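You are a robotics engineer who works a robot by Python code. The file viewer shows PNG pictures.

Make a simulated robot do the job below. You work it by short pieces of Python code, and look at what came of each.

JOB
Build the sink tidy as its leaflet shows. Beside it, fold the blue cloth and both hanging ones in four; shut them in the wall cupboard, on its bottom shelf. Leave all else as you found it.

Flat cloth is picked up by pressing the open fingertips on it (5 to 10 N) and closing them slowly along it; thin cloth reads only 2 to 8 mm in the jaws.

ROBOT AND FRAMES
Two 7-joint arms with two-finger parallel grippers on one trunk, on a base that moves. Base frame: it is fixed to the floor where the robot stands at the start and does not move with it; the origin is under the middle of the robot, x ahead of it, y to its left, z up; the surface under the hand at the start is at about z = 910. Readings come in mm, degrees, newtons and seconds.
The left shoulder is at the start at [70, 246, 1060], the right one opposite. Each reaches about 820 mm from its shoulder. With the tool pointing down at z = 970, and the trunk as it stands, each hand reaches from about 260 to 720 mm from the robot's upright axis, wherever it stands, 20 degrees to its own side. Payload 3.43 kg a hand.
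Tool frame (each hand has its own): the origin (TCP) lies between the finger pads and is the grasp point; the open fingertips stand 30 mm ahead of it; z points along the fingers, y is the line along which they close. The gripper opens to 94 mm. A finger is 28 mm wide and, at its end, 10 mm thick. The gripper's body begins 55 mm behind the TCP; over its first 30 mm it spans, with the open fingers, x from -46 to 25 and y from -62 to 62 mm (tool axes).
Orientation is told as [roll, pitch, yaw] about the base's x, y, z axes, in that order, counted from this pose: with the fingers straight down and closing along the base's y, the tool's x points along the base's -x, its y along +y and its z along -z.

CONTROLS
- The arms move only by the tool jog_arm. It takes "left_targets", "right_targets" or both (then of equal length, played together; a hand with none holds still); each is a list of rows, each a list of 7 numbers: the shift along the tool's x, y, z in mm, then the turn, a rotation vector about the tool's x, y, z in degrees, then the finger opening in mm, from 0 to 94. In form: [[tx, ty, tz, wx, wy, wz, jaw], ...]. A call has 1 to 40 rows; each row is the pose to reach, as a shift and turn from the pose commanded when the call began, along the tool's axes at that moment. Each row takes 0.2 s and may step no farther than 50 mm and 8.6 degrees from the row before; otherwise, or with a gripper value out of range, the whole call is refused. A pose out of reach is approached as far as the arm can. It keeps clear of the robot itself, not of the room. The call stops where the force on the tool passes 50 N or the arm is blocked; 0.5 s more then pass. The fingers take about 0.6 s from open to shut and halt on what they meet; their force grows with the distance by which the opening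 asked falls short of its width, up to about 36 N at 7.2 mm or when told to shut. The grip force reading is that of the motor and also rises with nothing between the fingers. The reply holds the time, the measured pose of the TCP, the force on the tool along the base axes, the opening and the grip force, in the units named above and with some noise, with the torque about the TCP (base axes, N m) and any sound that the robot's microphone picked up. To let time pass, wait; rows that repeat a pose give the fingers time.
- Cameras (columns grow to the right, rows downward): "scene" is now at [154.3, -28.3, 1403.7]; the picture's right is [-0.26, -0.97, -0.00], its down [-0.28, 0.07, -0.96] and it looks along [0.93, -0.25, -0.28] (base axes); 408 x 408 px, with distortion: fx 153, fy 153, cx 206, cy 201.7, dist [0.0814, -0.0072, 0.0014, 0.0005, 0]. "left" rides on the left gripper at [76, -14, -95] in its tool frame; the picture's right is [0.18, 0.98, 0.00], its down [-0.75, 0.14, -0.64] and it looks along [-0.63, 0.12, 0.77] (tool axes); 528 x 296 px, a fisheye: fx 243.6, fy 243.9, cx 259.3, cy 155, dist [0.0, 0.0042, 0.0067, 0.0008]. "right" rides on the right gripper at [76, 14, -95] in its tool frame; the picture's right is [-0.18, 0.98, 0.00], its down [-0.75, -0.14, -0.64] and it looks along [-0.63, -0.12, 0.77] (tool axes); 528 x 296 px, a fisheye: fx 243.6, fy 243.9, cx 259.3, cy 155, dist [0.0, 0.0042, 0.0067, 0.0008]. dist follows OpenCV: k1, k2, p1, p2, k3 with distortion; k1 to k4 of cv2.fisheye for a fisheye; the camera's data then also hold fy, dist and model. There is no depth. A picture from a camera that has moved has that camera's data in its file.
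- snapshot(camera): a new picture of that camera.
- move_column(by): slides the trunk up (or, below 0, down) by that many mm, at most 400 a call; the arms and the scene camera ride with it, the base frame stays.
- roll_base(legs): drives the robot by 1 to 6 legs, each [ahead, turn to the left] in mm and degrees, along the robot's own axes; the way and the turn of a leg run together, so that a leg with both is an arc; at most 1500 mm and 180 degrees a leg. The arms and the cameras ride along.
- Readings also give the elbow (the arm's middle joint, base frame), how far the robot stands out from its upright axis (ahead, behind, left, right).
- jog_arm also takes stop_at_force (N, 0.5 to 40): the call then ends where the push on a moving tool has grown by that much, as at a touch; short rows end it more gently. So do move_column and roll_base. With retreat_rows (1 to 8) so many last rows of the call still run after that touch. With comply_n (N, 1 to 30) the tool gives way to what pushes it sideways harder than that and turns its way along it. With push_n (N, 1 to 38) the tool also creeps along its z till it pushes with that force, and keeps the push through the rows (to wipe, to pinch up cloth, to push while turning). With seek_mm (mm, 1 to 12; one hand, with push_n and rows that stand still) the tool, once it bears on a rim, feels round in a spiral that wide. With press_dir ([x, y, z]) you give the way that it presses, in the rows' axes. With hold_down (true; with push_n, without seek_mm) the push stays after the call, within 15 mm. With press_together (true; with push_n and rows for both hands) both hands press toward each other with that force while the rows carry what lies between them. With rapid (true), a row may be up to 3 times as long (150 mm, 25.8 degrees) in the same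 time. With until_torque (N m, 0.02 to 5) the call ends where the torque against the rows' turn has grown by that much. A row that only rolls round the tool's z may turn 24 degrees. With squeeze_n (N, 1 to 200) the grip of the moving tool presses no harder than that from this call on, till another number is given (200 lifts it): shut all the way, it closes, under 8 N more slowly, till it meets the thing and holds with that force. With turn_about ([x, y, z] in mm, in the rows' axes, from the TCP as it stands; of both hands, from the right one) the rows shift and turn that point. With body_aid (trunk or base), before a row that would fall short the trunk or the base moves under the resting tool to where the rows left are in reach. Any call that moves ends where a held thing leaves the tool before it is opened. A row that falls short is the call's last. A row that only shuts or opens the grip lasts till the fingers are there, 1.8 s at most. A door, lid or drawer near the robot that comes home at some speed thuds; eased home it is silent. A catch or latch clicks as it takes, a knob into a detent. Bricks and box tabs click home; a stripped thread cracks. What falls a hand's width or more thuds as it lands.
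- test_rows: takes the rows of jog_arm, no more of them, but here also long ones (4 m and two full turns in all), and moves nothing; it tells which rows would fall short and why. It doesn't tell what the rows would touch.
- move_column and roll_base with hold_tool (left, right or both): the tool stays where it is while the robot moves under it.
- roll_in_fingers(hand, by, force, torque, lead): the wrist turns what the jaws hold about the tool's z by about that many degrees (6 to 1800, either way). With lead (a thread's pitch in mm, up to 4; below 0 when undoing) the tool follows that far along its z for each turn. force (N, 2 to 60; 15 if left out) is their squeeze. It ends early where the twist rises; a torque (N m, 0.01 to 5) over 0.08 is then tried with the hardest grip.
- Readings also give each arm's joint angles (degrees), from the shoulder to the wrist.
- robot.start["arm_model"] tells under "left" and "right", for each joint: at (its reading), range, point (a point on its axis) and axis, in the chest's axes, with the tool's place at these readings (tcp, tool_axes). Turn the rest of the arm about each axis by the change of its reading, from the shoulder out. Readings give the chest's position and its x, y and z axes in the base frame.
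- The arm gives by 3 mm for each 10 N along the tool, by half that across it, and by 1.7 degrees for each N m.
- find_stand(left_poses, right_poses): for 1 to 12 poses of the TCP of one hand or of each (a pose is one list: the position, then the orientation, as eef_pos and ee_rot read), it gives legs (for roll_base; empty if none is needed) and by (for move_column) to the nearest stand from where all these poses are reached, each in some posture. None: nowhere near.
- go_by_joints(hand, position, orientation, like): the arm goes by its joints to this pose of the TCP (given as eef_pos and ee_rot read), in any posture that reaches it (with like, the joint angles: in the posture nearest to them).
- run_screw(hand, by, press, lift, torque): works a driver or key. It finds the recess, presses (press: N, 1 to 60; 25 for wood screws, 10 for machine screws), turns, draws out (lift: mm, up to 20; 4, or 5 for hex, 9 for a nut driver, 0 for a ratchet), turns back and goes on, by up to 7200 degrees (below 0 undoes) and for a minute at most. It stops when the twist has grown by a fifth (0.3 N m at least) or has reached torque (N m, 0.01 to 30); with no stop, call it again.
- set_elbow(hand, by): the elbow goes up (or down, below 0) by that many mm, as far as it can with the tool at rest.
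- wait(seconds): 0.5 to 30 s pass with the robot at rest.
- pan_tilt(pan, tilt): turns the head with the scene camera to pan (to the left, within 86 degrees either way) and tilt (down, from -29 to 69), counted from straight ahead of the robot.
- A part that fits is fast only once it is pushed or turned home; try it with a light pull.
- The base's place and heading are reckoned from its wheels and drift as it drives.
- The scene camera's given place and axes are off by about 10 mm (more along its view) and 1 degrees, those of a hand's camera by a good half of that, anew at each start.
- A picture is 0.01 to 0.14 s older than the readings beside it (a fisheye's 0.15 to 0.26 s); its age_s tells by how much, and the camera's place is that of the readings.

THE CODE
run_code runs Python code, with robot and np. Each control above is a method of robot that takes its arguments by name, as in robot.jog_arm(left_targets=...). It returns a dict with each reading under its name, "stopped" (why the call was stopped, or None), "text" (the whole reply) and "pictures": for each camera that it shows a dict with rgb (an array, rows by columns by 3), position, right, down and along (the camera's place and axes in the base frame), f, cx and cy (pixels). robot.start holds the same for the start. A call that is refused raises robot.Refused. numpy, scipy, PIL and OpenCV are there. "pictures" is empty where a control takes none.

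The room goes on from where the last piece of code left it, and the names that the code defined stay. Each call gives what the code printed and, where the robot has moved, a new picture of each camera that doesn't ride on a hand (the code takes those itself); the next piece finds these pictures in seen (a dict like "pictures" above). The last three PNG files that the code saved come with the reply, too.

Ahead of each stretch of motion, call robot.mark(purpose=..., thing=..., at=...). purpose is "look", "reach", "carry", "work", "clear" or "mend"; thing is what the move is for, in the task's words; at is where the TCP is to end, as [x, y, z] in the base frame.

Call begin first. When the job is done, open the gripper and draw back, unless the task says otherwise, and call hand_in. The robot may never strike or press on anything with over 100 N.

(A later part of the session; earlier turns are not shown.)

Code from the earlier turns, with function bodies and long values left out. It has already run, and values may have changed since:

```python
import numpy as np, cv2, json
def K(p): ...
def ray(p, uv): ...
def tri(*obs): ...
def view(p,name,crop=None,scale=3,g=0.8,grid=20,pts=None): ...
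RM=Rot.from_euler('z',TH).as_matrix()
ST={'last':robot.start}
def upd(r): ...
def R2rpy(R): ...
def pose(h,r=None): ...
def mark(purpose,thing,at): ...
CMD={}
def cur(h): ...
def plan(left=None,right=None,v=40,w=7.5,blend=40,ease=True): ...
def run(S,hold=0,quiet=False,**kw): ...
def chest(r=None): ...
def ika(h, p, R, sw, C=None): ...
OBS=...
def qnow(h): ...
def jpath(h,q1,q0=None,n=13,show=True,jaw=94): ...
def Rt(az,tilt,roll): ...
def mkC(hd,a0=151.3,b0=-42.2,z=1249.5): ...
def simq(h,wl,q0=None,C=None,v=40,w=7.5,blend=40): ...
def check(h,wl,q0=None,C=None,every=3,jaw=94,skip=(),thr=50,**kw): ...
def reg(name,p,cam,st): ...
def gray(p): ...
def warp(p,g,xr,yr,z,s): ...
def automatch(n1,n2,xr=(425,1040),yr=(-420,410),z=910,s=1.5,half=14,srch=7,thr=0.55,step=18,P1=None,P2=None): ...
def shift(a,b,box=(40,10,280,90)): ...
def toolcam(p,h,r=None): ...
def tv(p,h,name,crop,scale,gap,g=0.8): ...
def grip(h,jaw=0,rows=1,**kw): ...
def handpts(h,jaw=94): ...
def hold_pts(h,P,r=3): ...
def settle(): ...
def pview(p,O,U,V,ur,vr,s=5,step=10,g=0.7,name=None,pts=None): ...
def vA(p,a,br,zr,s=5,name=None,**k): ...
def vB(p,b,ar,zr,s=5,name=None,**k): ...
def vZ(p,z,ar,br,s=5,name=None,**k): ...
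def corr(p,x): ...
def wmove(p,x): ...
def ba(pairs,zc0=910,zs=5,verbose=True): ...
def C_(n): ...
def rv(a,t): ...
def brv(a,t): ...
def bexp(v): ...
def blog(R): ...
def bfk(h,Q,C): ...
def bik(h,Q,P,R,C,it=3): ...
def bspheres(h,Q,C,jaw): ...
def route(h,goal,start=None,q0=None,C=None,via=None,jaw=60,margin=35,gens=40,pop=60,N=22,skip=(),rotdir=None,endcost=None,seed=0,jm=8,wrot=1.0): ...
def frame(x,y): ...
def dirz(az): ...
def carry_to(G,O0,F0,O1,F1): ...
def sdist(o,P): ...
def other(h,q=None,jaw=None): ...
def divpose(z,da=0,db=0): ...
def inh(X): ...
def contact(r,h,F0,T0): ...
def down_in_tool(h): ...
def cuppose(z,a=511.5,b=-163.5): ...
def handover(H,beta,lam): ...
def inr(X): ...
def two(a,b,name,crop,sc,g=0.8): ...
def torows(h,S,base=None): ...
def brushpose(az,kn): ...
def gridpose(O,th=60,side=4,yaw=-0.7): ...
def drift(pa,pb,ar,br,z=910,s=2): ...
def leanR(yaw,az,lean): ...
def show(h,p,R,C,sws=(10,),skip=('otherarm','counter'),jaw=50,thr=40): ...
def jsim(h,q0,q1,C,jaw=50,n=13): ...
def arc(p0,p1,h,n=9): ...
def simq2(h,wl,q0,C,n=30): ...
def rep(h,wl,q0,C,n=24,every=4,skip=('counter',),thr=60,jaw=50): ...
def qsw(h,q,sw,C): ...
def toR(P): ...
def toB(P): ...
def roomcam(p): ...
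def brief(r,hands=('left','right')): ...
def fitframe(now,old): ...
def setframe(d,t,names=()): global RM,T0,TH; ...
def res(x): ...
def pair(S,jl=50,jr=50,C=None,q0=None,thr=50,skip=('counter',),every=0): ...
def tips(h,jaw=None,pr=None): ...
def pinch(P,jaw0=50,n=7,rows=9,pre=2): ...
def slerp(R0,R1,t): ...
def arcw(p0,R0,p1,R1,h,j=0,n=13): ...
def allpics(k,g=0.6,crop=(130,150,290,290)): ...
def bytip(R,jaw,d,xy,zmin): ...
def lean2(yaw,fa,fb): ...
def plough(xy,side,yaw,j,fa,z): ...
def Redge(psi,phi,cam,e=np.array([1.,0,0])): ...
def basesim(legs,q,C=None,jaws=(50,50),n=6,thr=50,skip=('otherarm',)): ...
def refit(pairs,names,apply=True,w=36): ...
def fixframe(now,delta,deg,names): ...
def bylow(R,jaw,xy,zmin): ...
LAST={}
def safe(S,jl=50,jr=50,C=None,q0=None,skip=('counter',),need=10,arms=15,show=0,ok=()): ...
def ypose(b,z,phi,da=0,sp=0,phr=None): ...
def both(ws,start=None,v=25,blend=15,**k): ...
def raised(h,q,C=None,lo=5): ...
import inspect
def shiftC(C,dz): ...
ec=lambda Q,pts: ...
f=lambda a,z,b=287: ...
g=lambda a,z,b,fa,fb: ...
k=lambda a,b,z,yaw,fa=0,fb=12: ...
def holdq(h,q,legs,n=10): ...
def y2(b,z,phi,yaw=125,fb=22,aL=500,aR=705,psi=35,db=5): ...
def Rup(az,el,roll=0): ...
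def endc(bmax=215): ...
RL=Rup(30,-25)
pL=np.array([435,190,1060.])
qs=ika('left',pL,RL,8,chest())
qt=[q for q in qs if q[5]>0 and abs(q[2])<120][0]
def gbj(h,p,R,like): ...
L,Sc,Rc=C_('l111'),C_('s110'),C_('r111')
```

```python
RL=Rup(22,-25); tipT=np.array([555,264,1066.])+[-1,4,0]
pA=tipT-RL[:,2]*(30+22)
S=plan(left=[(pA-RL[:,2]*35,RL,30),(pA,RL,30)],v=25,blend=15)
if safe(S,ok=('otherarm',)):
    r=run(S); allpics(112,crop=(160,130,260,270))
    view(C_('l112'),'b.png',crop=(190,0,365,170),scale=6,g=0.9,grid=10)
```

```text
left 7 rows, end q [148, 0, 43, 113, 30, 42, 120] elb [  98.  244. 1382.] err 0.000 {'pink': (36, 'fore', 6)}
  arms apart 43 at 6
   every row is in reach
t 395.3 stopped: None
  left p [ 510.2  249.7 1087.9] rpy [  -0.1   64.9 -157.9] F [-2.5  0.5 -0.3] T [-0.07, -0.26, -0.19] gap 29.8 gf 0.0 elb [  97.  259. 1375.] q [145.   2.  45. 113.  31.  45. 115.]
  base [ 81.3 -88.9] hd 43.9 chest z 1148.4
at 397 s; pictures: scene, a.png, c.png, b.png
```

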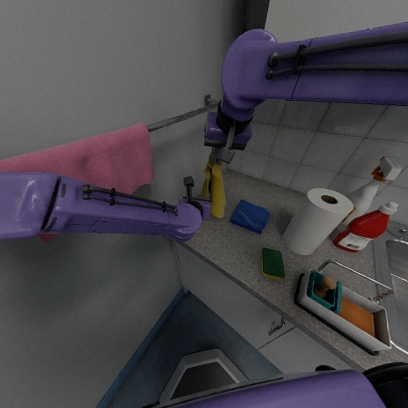

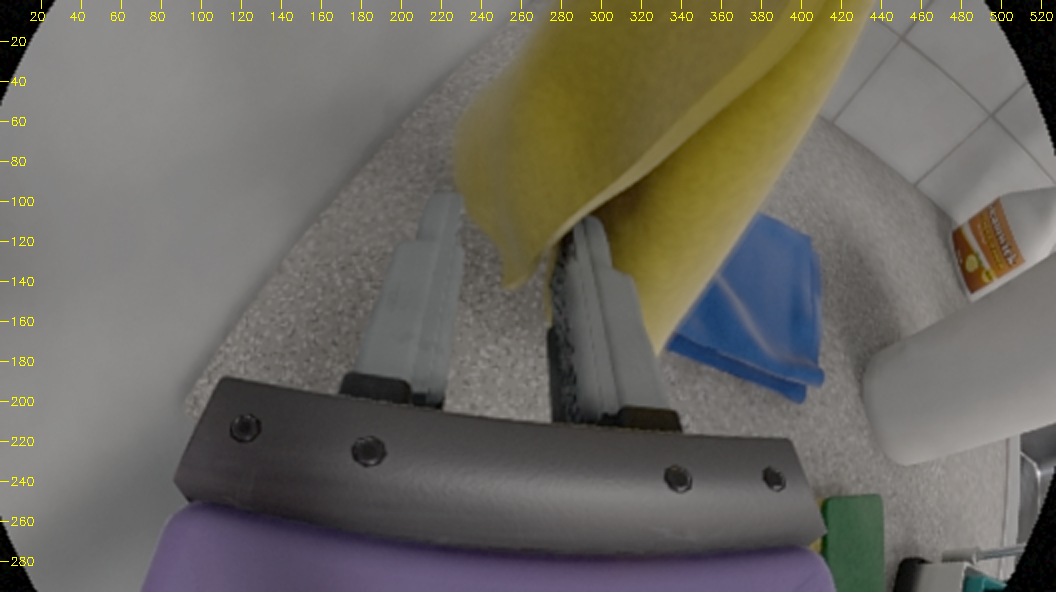

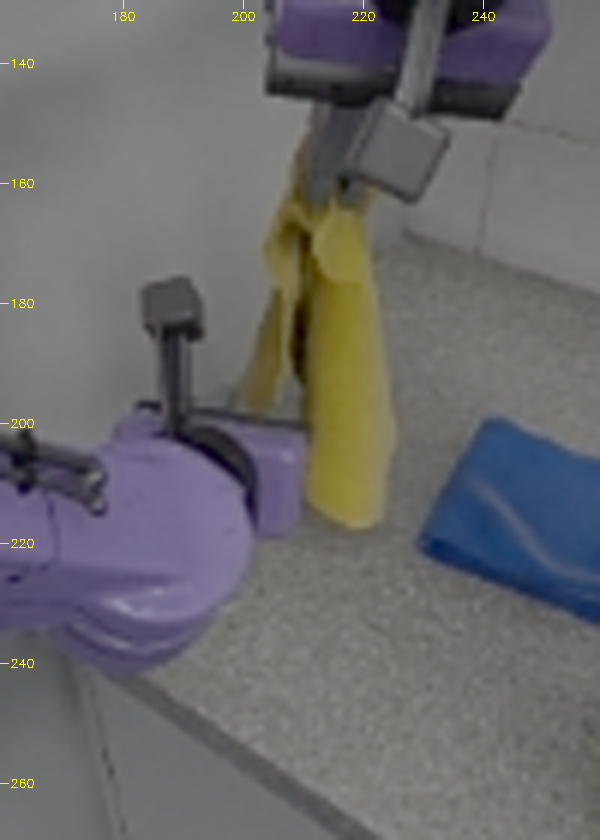

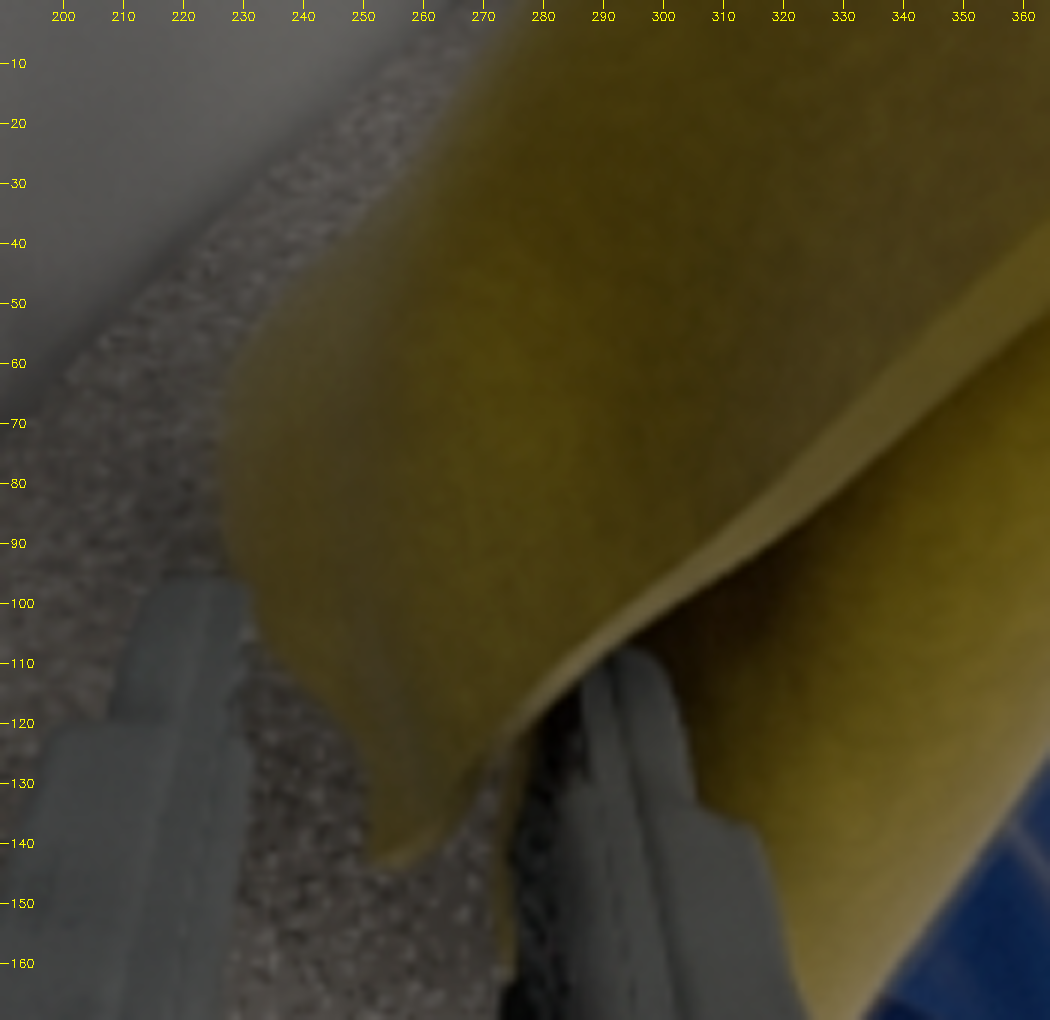

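```python
allpics(113,crop=(160,130,260,270))
L2,S2=C_('l113'),C_('s113'); p,R=pose('left')
view(L2,'b.png',crop=(190,0,420,170),scale=5,g=0.9,grid=10); view(S2,'a.png',crop=(185,145,240,230),scale=12,g=0.8,grid=10)
X,e=tri((C_('l111'),(260,34.5)),(L2,(255,143))); print('tip',X,e,'tool',R.T@(X-p))
# edge by its apparent thickness and by distance from the right grip
g0=tips('right').mean(0); o=L2['position']
for uv in ((255,143),(275,122),(290,106),(320,83),(360,48),(400,8)):
    d=ray(L2,uv)[0]
    print(uv,[np.round(R.T@(o+d*t-p)).astype(int).tolist()+[round(np.linalg.norm(o+d*t-g0))] for t in (110,130,150,170,190)])
```

```text
tip [ 542.   256.3 1036.9] [[-0.6, 0.0], [0.6, -0.1]] tool [-32.6   5.9  50.5]
(255, 143) [[12, -2, -9, 148], [0, 0, 7, 164], [-12, 2, 23, 181], [-24, 4, 39, 198], [-36, 6, 55, 216]]
(275, 122) [[21, 6, -3, 140], [11, 9, 14, 155], [1, 12, 30, 171], [-10, 16, 47, 188], [-20, 19, 64, 206]]
(290, 106) [[29, 11, 0, 133], [20, 15, 17, 148], [11, 20, 35, 164], [2, 24, 52, 181], [-7, 28, 69, 198]]
(320, 83) [[42, 22, 2, 121], [35, 28, 20, 135], [29, 34, 38, 150], [22, 41, 56, 167], [16, 47, 74, 184]]
(360, 48) [[62, 34, 3, 102], [59, 43, 20, 116], [57, 51, 38, 131], [54, 60, 56, 147], [51, 68, 74, 164]]
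(400, 8) [[85, 44, -1, 82], [87, 54, 16, 94], [88, 64, 33, 109], [89, 74, 50, 125], [90, 85, 67, 142]]
at 397 s; pictures: c.png, b.png, a.png
```

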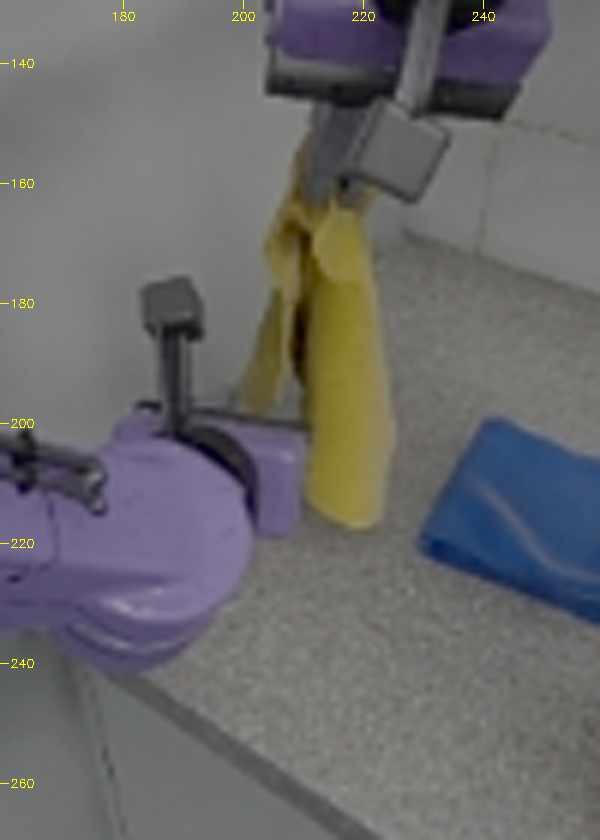

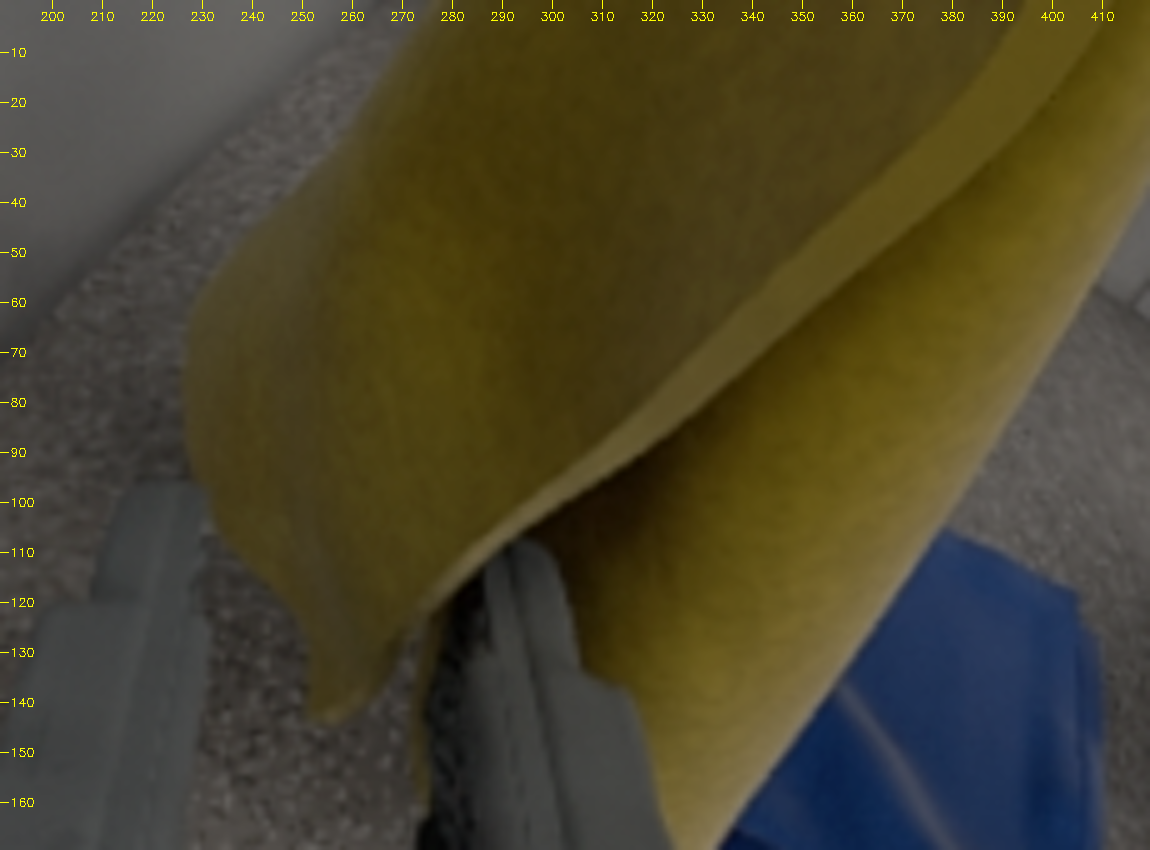

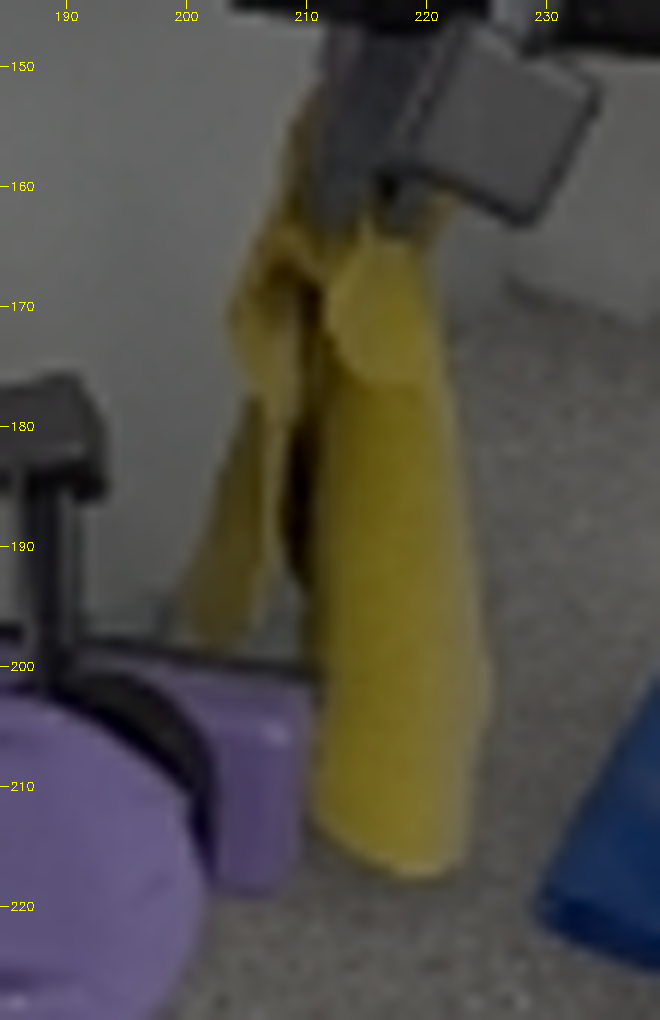

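```python
p,R=cur('left')
S={'left':[(p+R@[-5,4,-1],R,40),(p+R@[-8,5,8],R,40),(p+R@[-9,4,22],R,40),(p+R@[-9,3,32],R,40)]}
if safe(S,ok=('otherarm',)):
    r=run(S); allpics(114,crop=(160,130,260,270))
```

```text
left 4 rows, end q [140, -1, 44, 107, 28, 45, 116] elb [ 123.  263. 1356.] err 0.000 {'pink': (10, 'upper', 3), 'rail': (22, 'upper', 3)}
  arms apart 43 at 3
   every row is in reach
t 398.5 stopped: None
  left p [ 534.7  256.4 1066.3] rpy [  -0.1   64.8 -157.9] F [-2.6  1.5 -1.2] T [-0.09, -0.36, -0.32] gap 39.8 gf 0.1 elb [ 123.  260. 1357.] q [140.  -1.  44. 108.  28.  44. 117.]
  base [ 81.3 -88.9] hd 43.9 chest z 1149.0
at 400 s; pictures: scene, a.png, b.png, c.png
```

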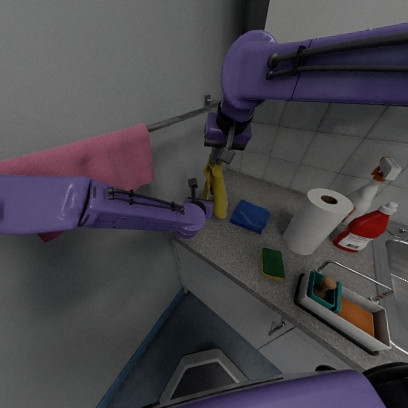

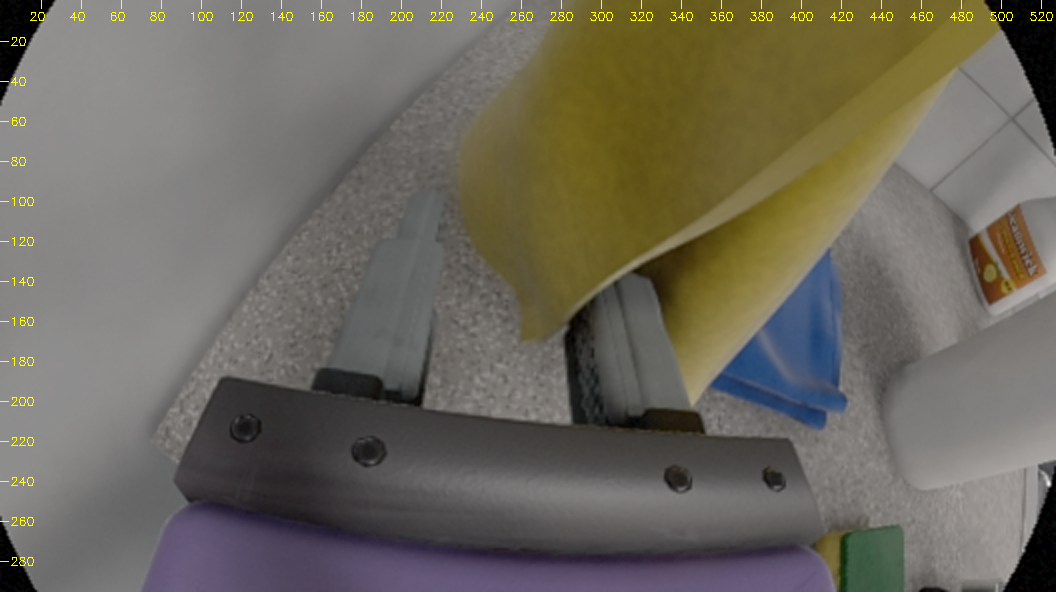

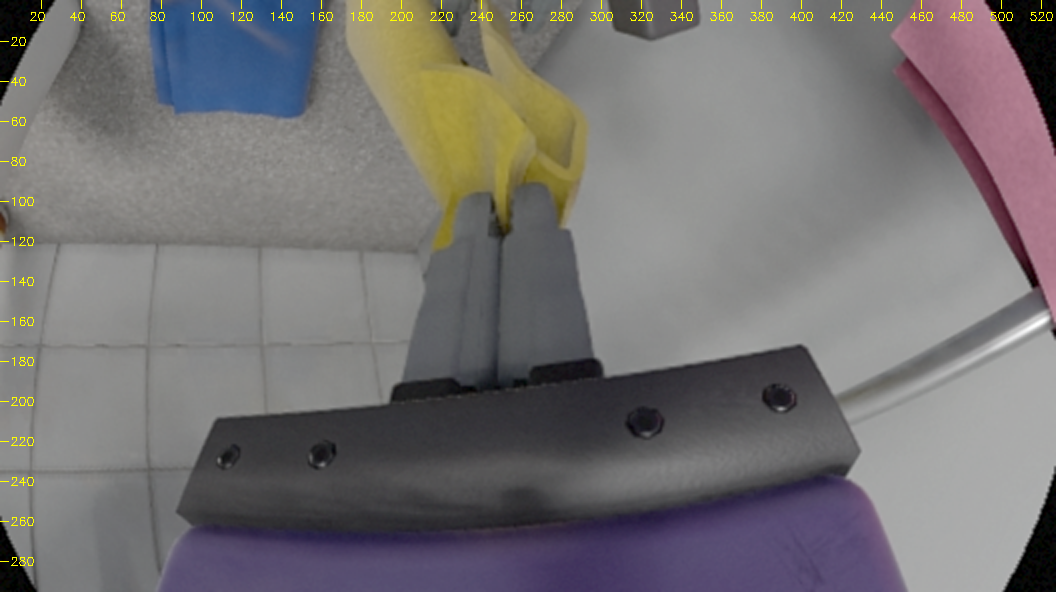

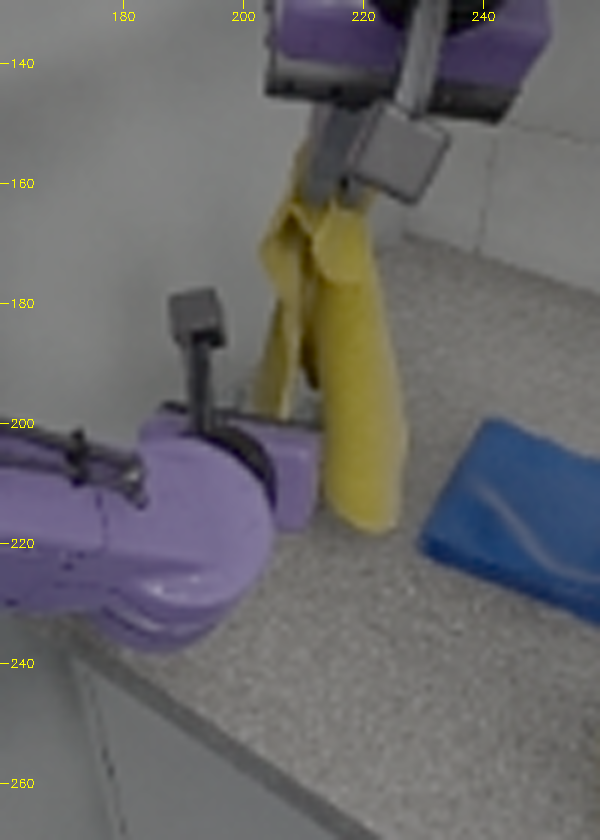

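```python
p,R=cur('left')
r=run({'left':[(p+R@[0,3,1],R,22),(p+R@[0,5,2],R,0),(p+R@[0,5,2],R,0),(p+R@[0,5,2],R,0)]})
allpics(115,crop=(160,130,260,270))
```

```text
t 400.8 stopped: None
  left p [ 538.3  252.9 1065.3] rpy [  -0.1   64.9 -157.8] F [-2.9  1.5 -0.9] T [-0.11, -0.34, -0.3] gap 7.1 gf 35.9 elb [ 127.  258. 1356.] q [140.  -2.  44. 107.  29.  44. 117.]
  base [ 81.3 -88.9] hd 43.9 chest z 1149.0
at 402 s; pictures: scene, a.png, b.png, c.png
```

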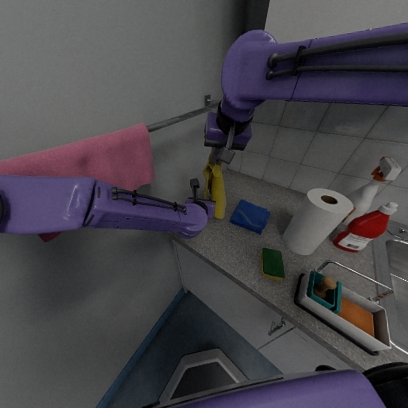

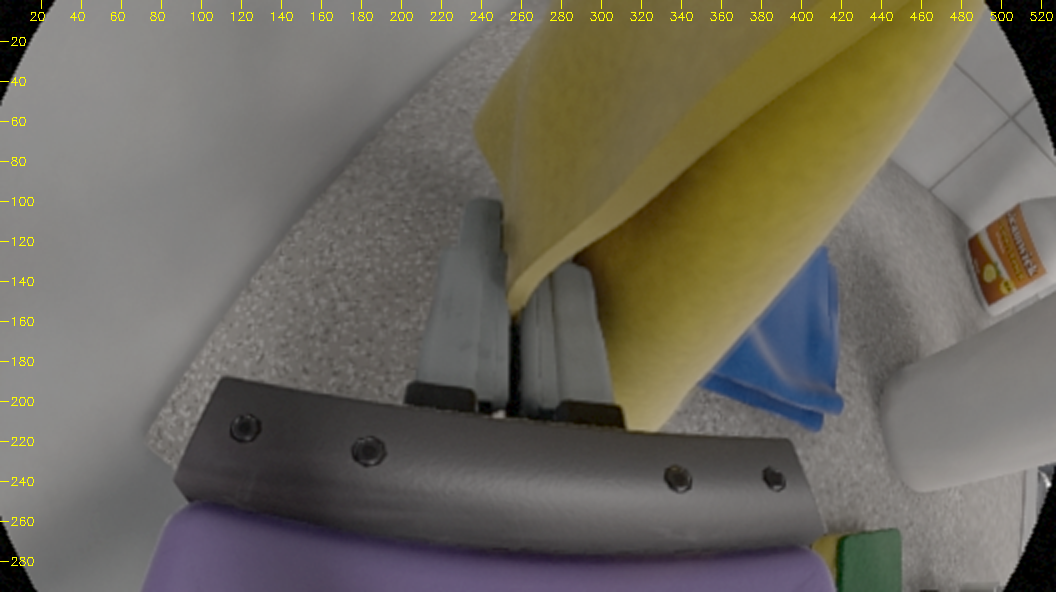

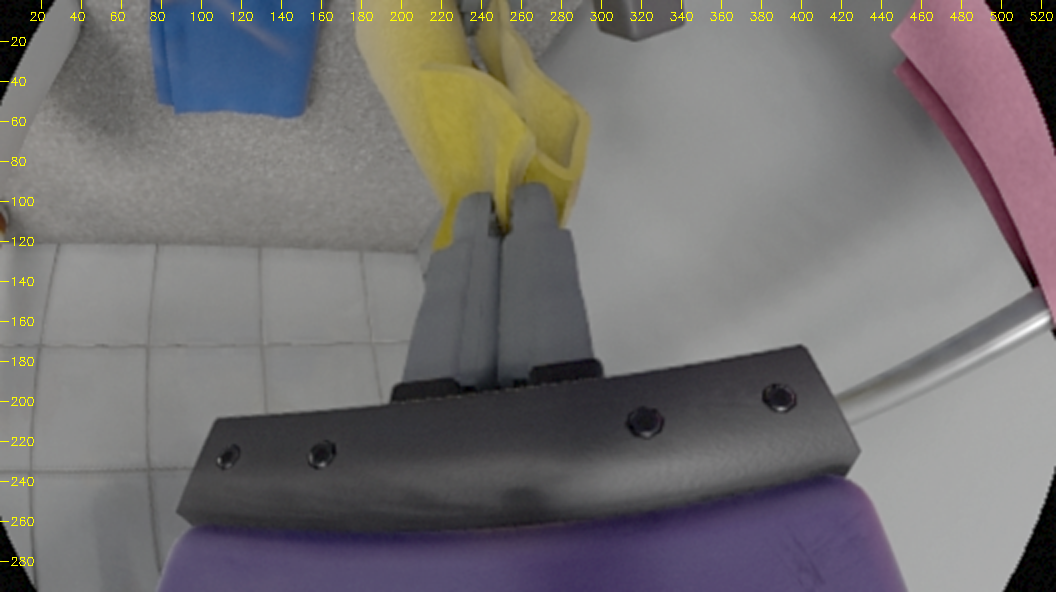

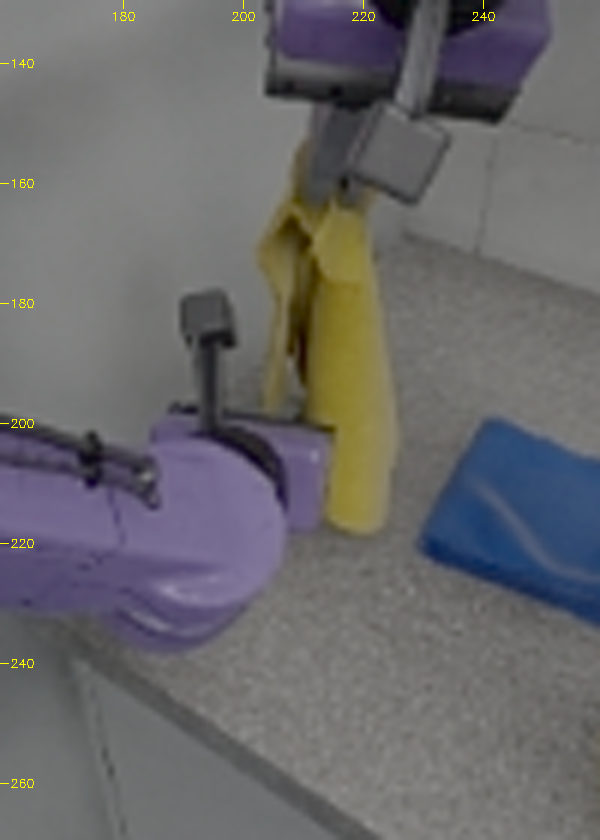

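```python
OBS.pop('otherarm',None)
EB=np.array([0,-1.,0])
def y3(a,z,phi,psi=-32,bL=282,bR=90,fa=5,fb=8,da=0,dz=0,yaw=45):
    RL=Redge(psi,phi,1,EB); RR=lean2(yaw,fa,fb)
    return (np.array([a,bL,z])-30*RL[:,2],RL,0),(np.array([a+da,bR,z+dz])-30*RR[:,2],RR,0)
A3=[y3(455,1180,-22,fa=10,fb=12)]
S=both(A3,v=22); print(safe(S,jl=7,jr=5,show=3)); q1={h:LAST[h].copy() for h in LAST}
B3=[y3(425,1145,-22,fa=10,fb=10),y3(545,1020,-22)]
print(safe(both(B3,start=A3[-1]),jl=7,jr=5,q0=q1)); q2={h:LAST[h].copy() for h in LAST}
C3=[y3(520,975,-30),y3(483,945,-36,dz=-8)]
print(safe(both(C3,start=B3[-1]),jl=7,jr=5,q0=q2,skip=()))
```

```text
2 [ 518.  255. 1089.] [151, -6, 40, 111, 36, 40, 104] elb [ 109.  215. 1387.]
    5 [ 495.  258. 1116.] [163, -11, 37, 115, 43, 33, 90] elb [  86.  159. 1411.]
    8 [ 471.  261. 1144.] [167, -6, 40, 119, 48, 37, 60] elb [  56.  165. 1423.]
    11 [ 447.  264. 1171.] [167, 4, 44, 123, 47, 47, 27] elb [  23.  199. 1427.]
    14 [ 431.  266. 1190.] [169, 8, 44, 126, 47, 49, 10] elb [   1.  204. 1430.]
left 15 rows, end q [169, 8, 44, 126, 47, 49, 10] elb [   1.  204. 1430.] err 0.000 {'pink': (23, 'upper', 0), 'rail': (36, 'upper', 0)}
    2 [ 513.  180. 1258.] [169, 20, 39, 98, -15, -74, 68] elb [ 411. -224. 1418.]
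    5 [ 496.  154. 1245.] [169, 26, 43, 103, -18, -79, 73] elb [ 428. -245. 1410.]
    8 [ 478.  128. 1231.] [169, 31, 46, 109, -18, -84, 77] elb [ 441. -263. 1400.]
    11 [ 461.  101. 1218.] [170, 35, 48, 114, -17, -88, 80] elb [ 448. -279. 1392.]
    14 [ 450.   84. 1209.] [170, 38, 50, 118, -16, -92, 83] elb [ 455. -289. 1385.]
right 15 rows, end q [170, 38, 50, 118, -16, -92, 83] elb [ 455. -289. 1385.] err 0.000 {}
  arms apart 9 at 5
   every row is in reach
False
left 11 rows, end q [140, -14, 38, 108, 24, 61, 28] elb [ 161.  211. 1347.] err 0.000 {'pink': (35, 'finger', 0)}
right 11 rows, end q [151, 44, 38, 120, -41, -75, 72] elb [ 524. -263. 1330.] err 0.000 {}
  arms apart 24 at 2
True
left 6 rows, end q [139, -14, 36, 116, 30, 58, 23] elb [ 165.  213. 1342.] err 0.000 {'counter': (23, 'finger', 5)}
right 6 rows, end q [144, 37, 36, 130, -57, -59, 85] elb [ 529. -219. 1330.] err 0.000 {'counter': (26, 'finger', 5)}
  arms apart 10 at 5
False
at 402 s; pictures: scene
```

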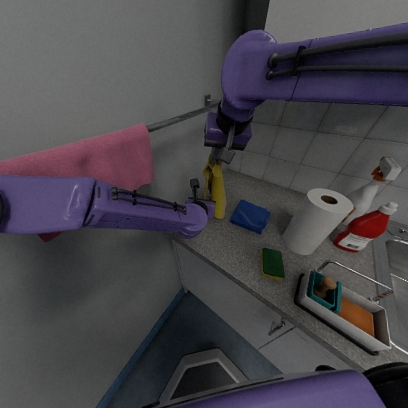

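```python
def y3(a,z,phi,psi=-24,bL=282,bR=90,fa=0,fb=14,da=0,dz=0,yaw=62):
    RL=Redge(psi,phi,1,EB); RR=lean2(yaw,fa,fb)
    return (np.array([a,bL,z])-30*RL[:,2],RL,0),(np.array([a+da,bR,z+dz])-30*RR[:,2],RR,0)
e=y3(460,1168,-22,fa=6,fb=18)
(pl,Rl),(pr,Rr0)=cur('left'),cur('right')
mid=((np.array([490,262,1105.]),slerp(Rl,e[0][1],0.45),0),(np.array([500,125,1235.]),slerp(Rr0,e[1][1],0.6),0))
A3=[mid,e]
S=both(A3,v=22,blend=30); print(safe(S,jl=7,jr=5)); q1={h:LAST[h].copy() for h in LAST}
print([round(np.linalg.norm(a[0]+30*a[1][:,2]-b[0]-30*b[1][:,2])) for a,b in zip(S['left'],S['right'])])
B3=[y3(425,1142,-22,fa=5,fb=16),y3(545,1020,-22)]
print(safe(both(B3,start=A3[-1]),jl=7,jr=5,q0=q1)); q2={h:LAST[h].copy() for h in LAST}
C3=[y3(520,975,-28,fb=12),y3(483,945,-33,dz=-8,fb=10)]
print(safe(both(C3,start=B3[-1]),jl=7,jr=5,q0=q2,skip=()))
```

```text
left 15 rows, end q [170, 9, 39, 127, 37, 38, 22] elb [  -5.  210. 1429.] err 0.000 {'pink': (21, 'upper', 0), 'rail': (34, 'upper', 0)}
right 15 rows, end q [170, 45, 48, 122, -21, -85, 63] elb [ 473. -311. 1364.] err 0.000 {}
  arms apart 31 at 4
   every row is in reach
True
[195, 187, 181, 177, 173, 171, 170, 169, 170, 171, 173, 178, 184, 189, 192]
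left 10 rows, end q [139, -7, 37, 111, 14, 54, 33] elb [ 145.  241. 1350.] err 0.000 {'pink': (27, 'upper', 9), 'rail': (43, 'upper', 9)}
right 10 rows, end q [151, 51, 37, 121, -41, -71, 50] elb [ 533. -290. 1309.] err 0.000 {}
  arms apart 40 at 1
True
left 6 rows, end q [138, -8, 34, 119, 15, 54, 32] elb [ 150.  244. 1343.] err 0.000 {'counter': (24, 'finger', 5), 'pink': (23, 'upper', 5), 'rail': (40, 'upper', 5)}
right 6 rows, end q [143, 41, 35, 129, -54, -57, 61] elb [ 537. -236. 1318.] err 0.000 {'counter': (26, 'finger', 5)}
  arms apart 19 at 5
True
at 402 s; pictures: scene
```

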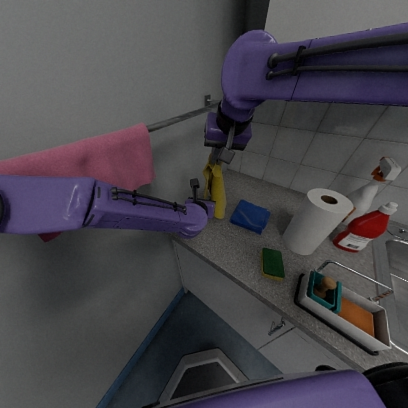

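```python
mark('mend','yellow cloth',A3[-1][0][0])
S=both(A3,v=22,blend=30)
r=run(S); allpics(116,crop=(130,110,330,310))
```

```text
t 405.6 stopped: None
  left p [ 434.5  269.9 1177.9] rpy [-69.7  -8.9 112.2] F [-2.3  1.8 -1.4] T [-0.08, -0.32, -0.37] gap 6.9 gf 35.9 elb [  -7.  211. 1428.] q [170.   9.  39. 128.  37.  38.  22.]
  right p [ 457.    80.5 1196.2] rpy [  3.2 -18.5  61.4] F [-0.7 -0.2  0.8] T [0.01, -0.04, -0.1] gap 4.6 gf 23.4 elb [ 489. -308. 1350.] q [165.  47.  54. 122. -23. -89.  68.]
  base [ 81.3 -88.9] hd 43.9 chest z 1148.1
at 419 s; pictures: scene, a.png, b.png, c.png
```

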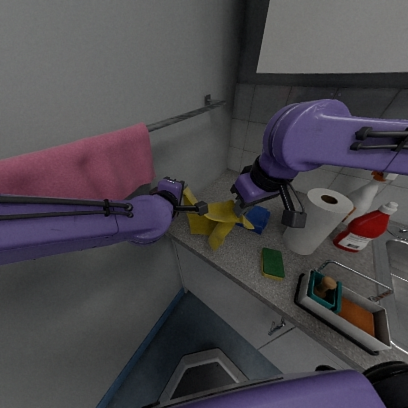

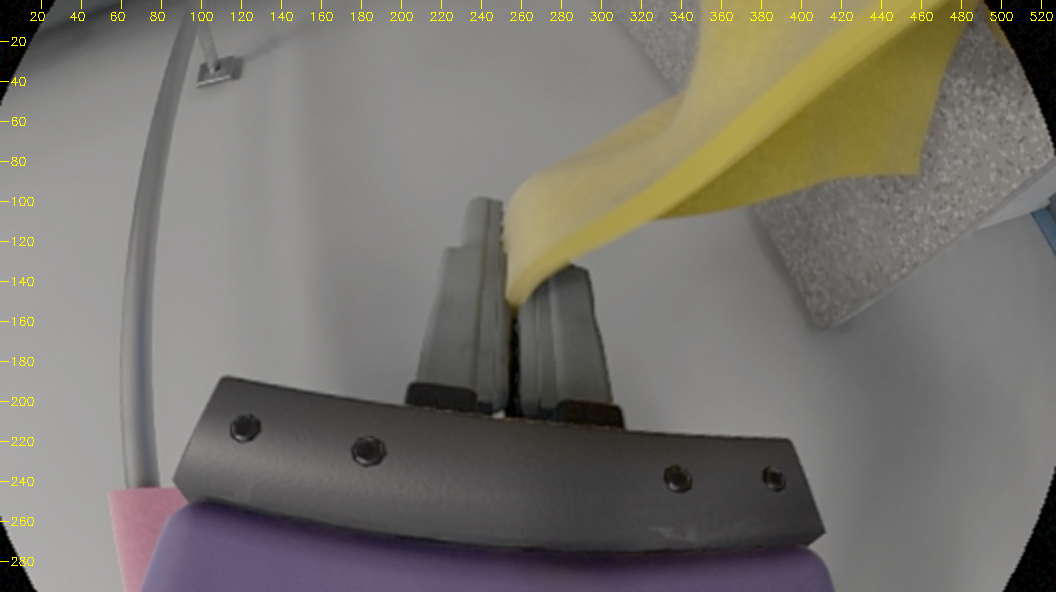

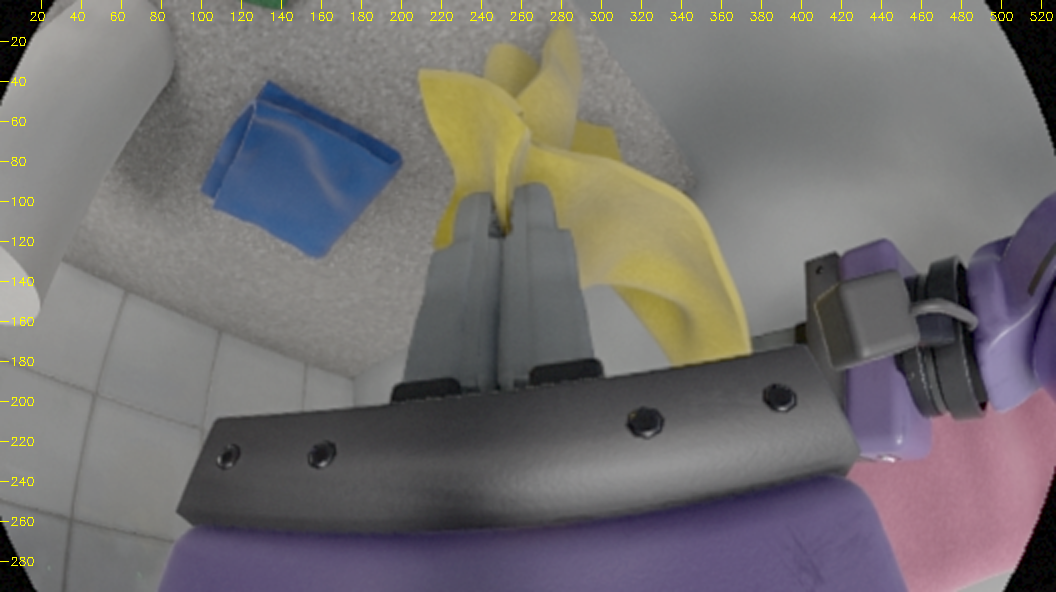

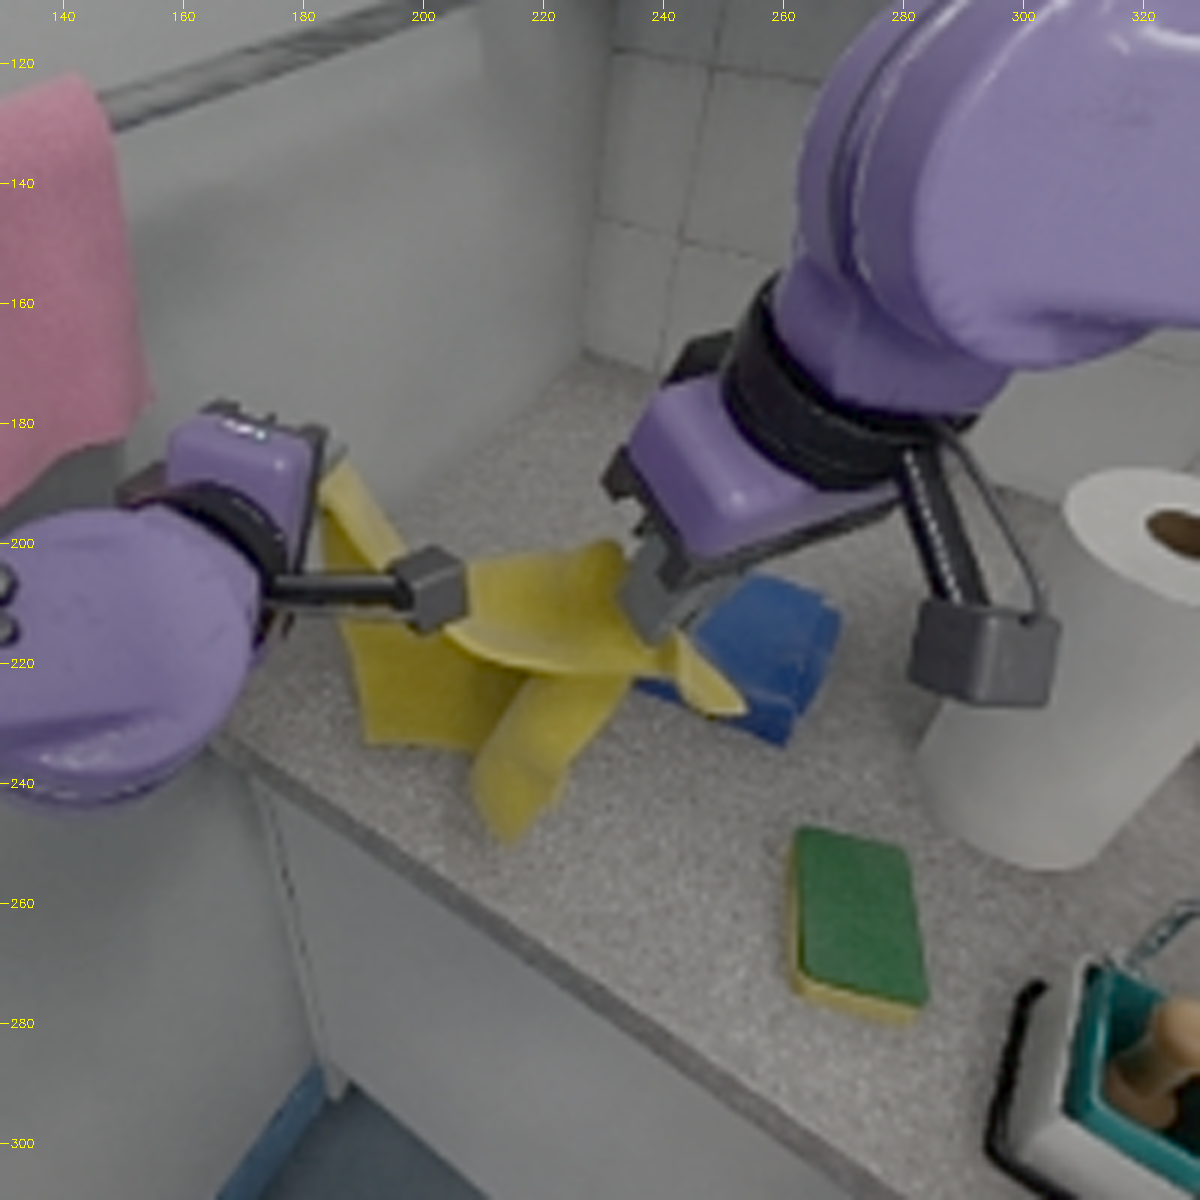

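```python
allpics(117,crop=(130,110,330,310))
L,Rc,Sc=C_('l117'),C_('r117'),C_('s117')
view(Sc,'a.png',crop=(175,175,265,260),scale=12,g=0.9,grid=10)
view(Rc,'b.png',crop=(195,0,385,190),scale=6,g=1.0,grid=10)
view(L,'c.png',crop=(240,0,528,170),scale=4,g=0.9)
print(L['position'],Rc['position'])
print('c3',tri((L,(459,86)),(Sc,(190.5,233))))
print('lobe tip',tri((Rc,(281,12)),(Sc,(214.5,249.5))))
```

```text
[ 387.1  160.  1210.1] [ 401.8   -1.5 1265.5]
c3 (array([456.2, 266.5, 942.5]), [[-0.4, 0.9], [0.3, 0.0]])
lobe tip (array([432. , 136.8, 978.9]), [[-0.0, 0.0], [0.0, -0.0]])
at 426 s; pictures: a.png, b.png, c.png
```

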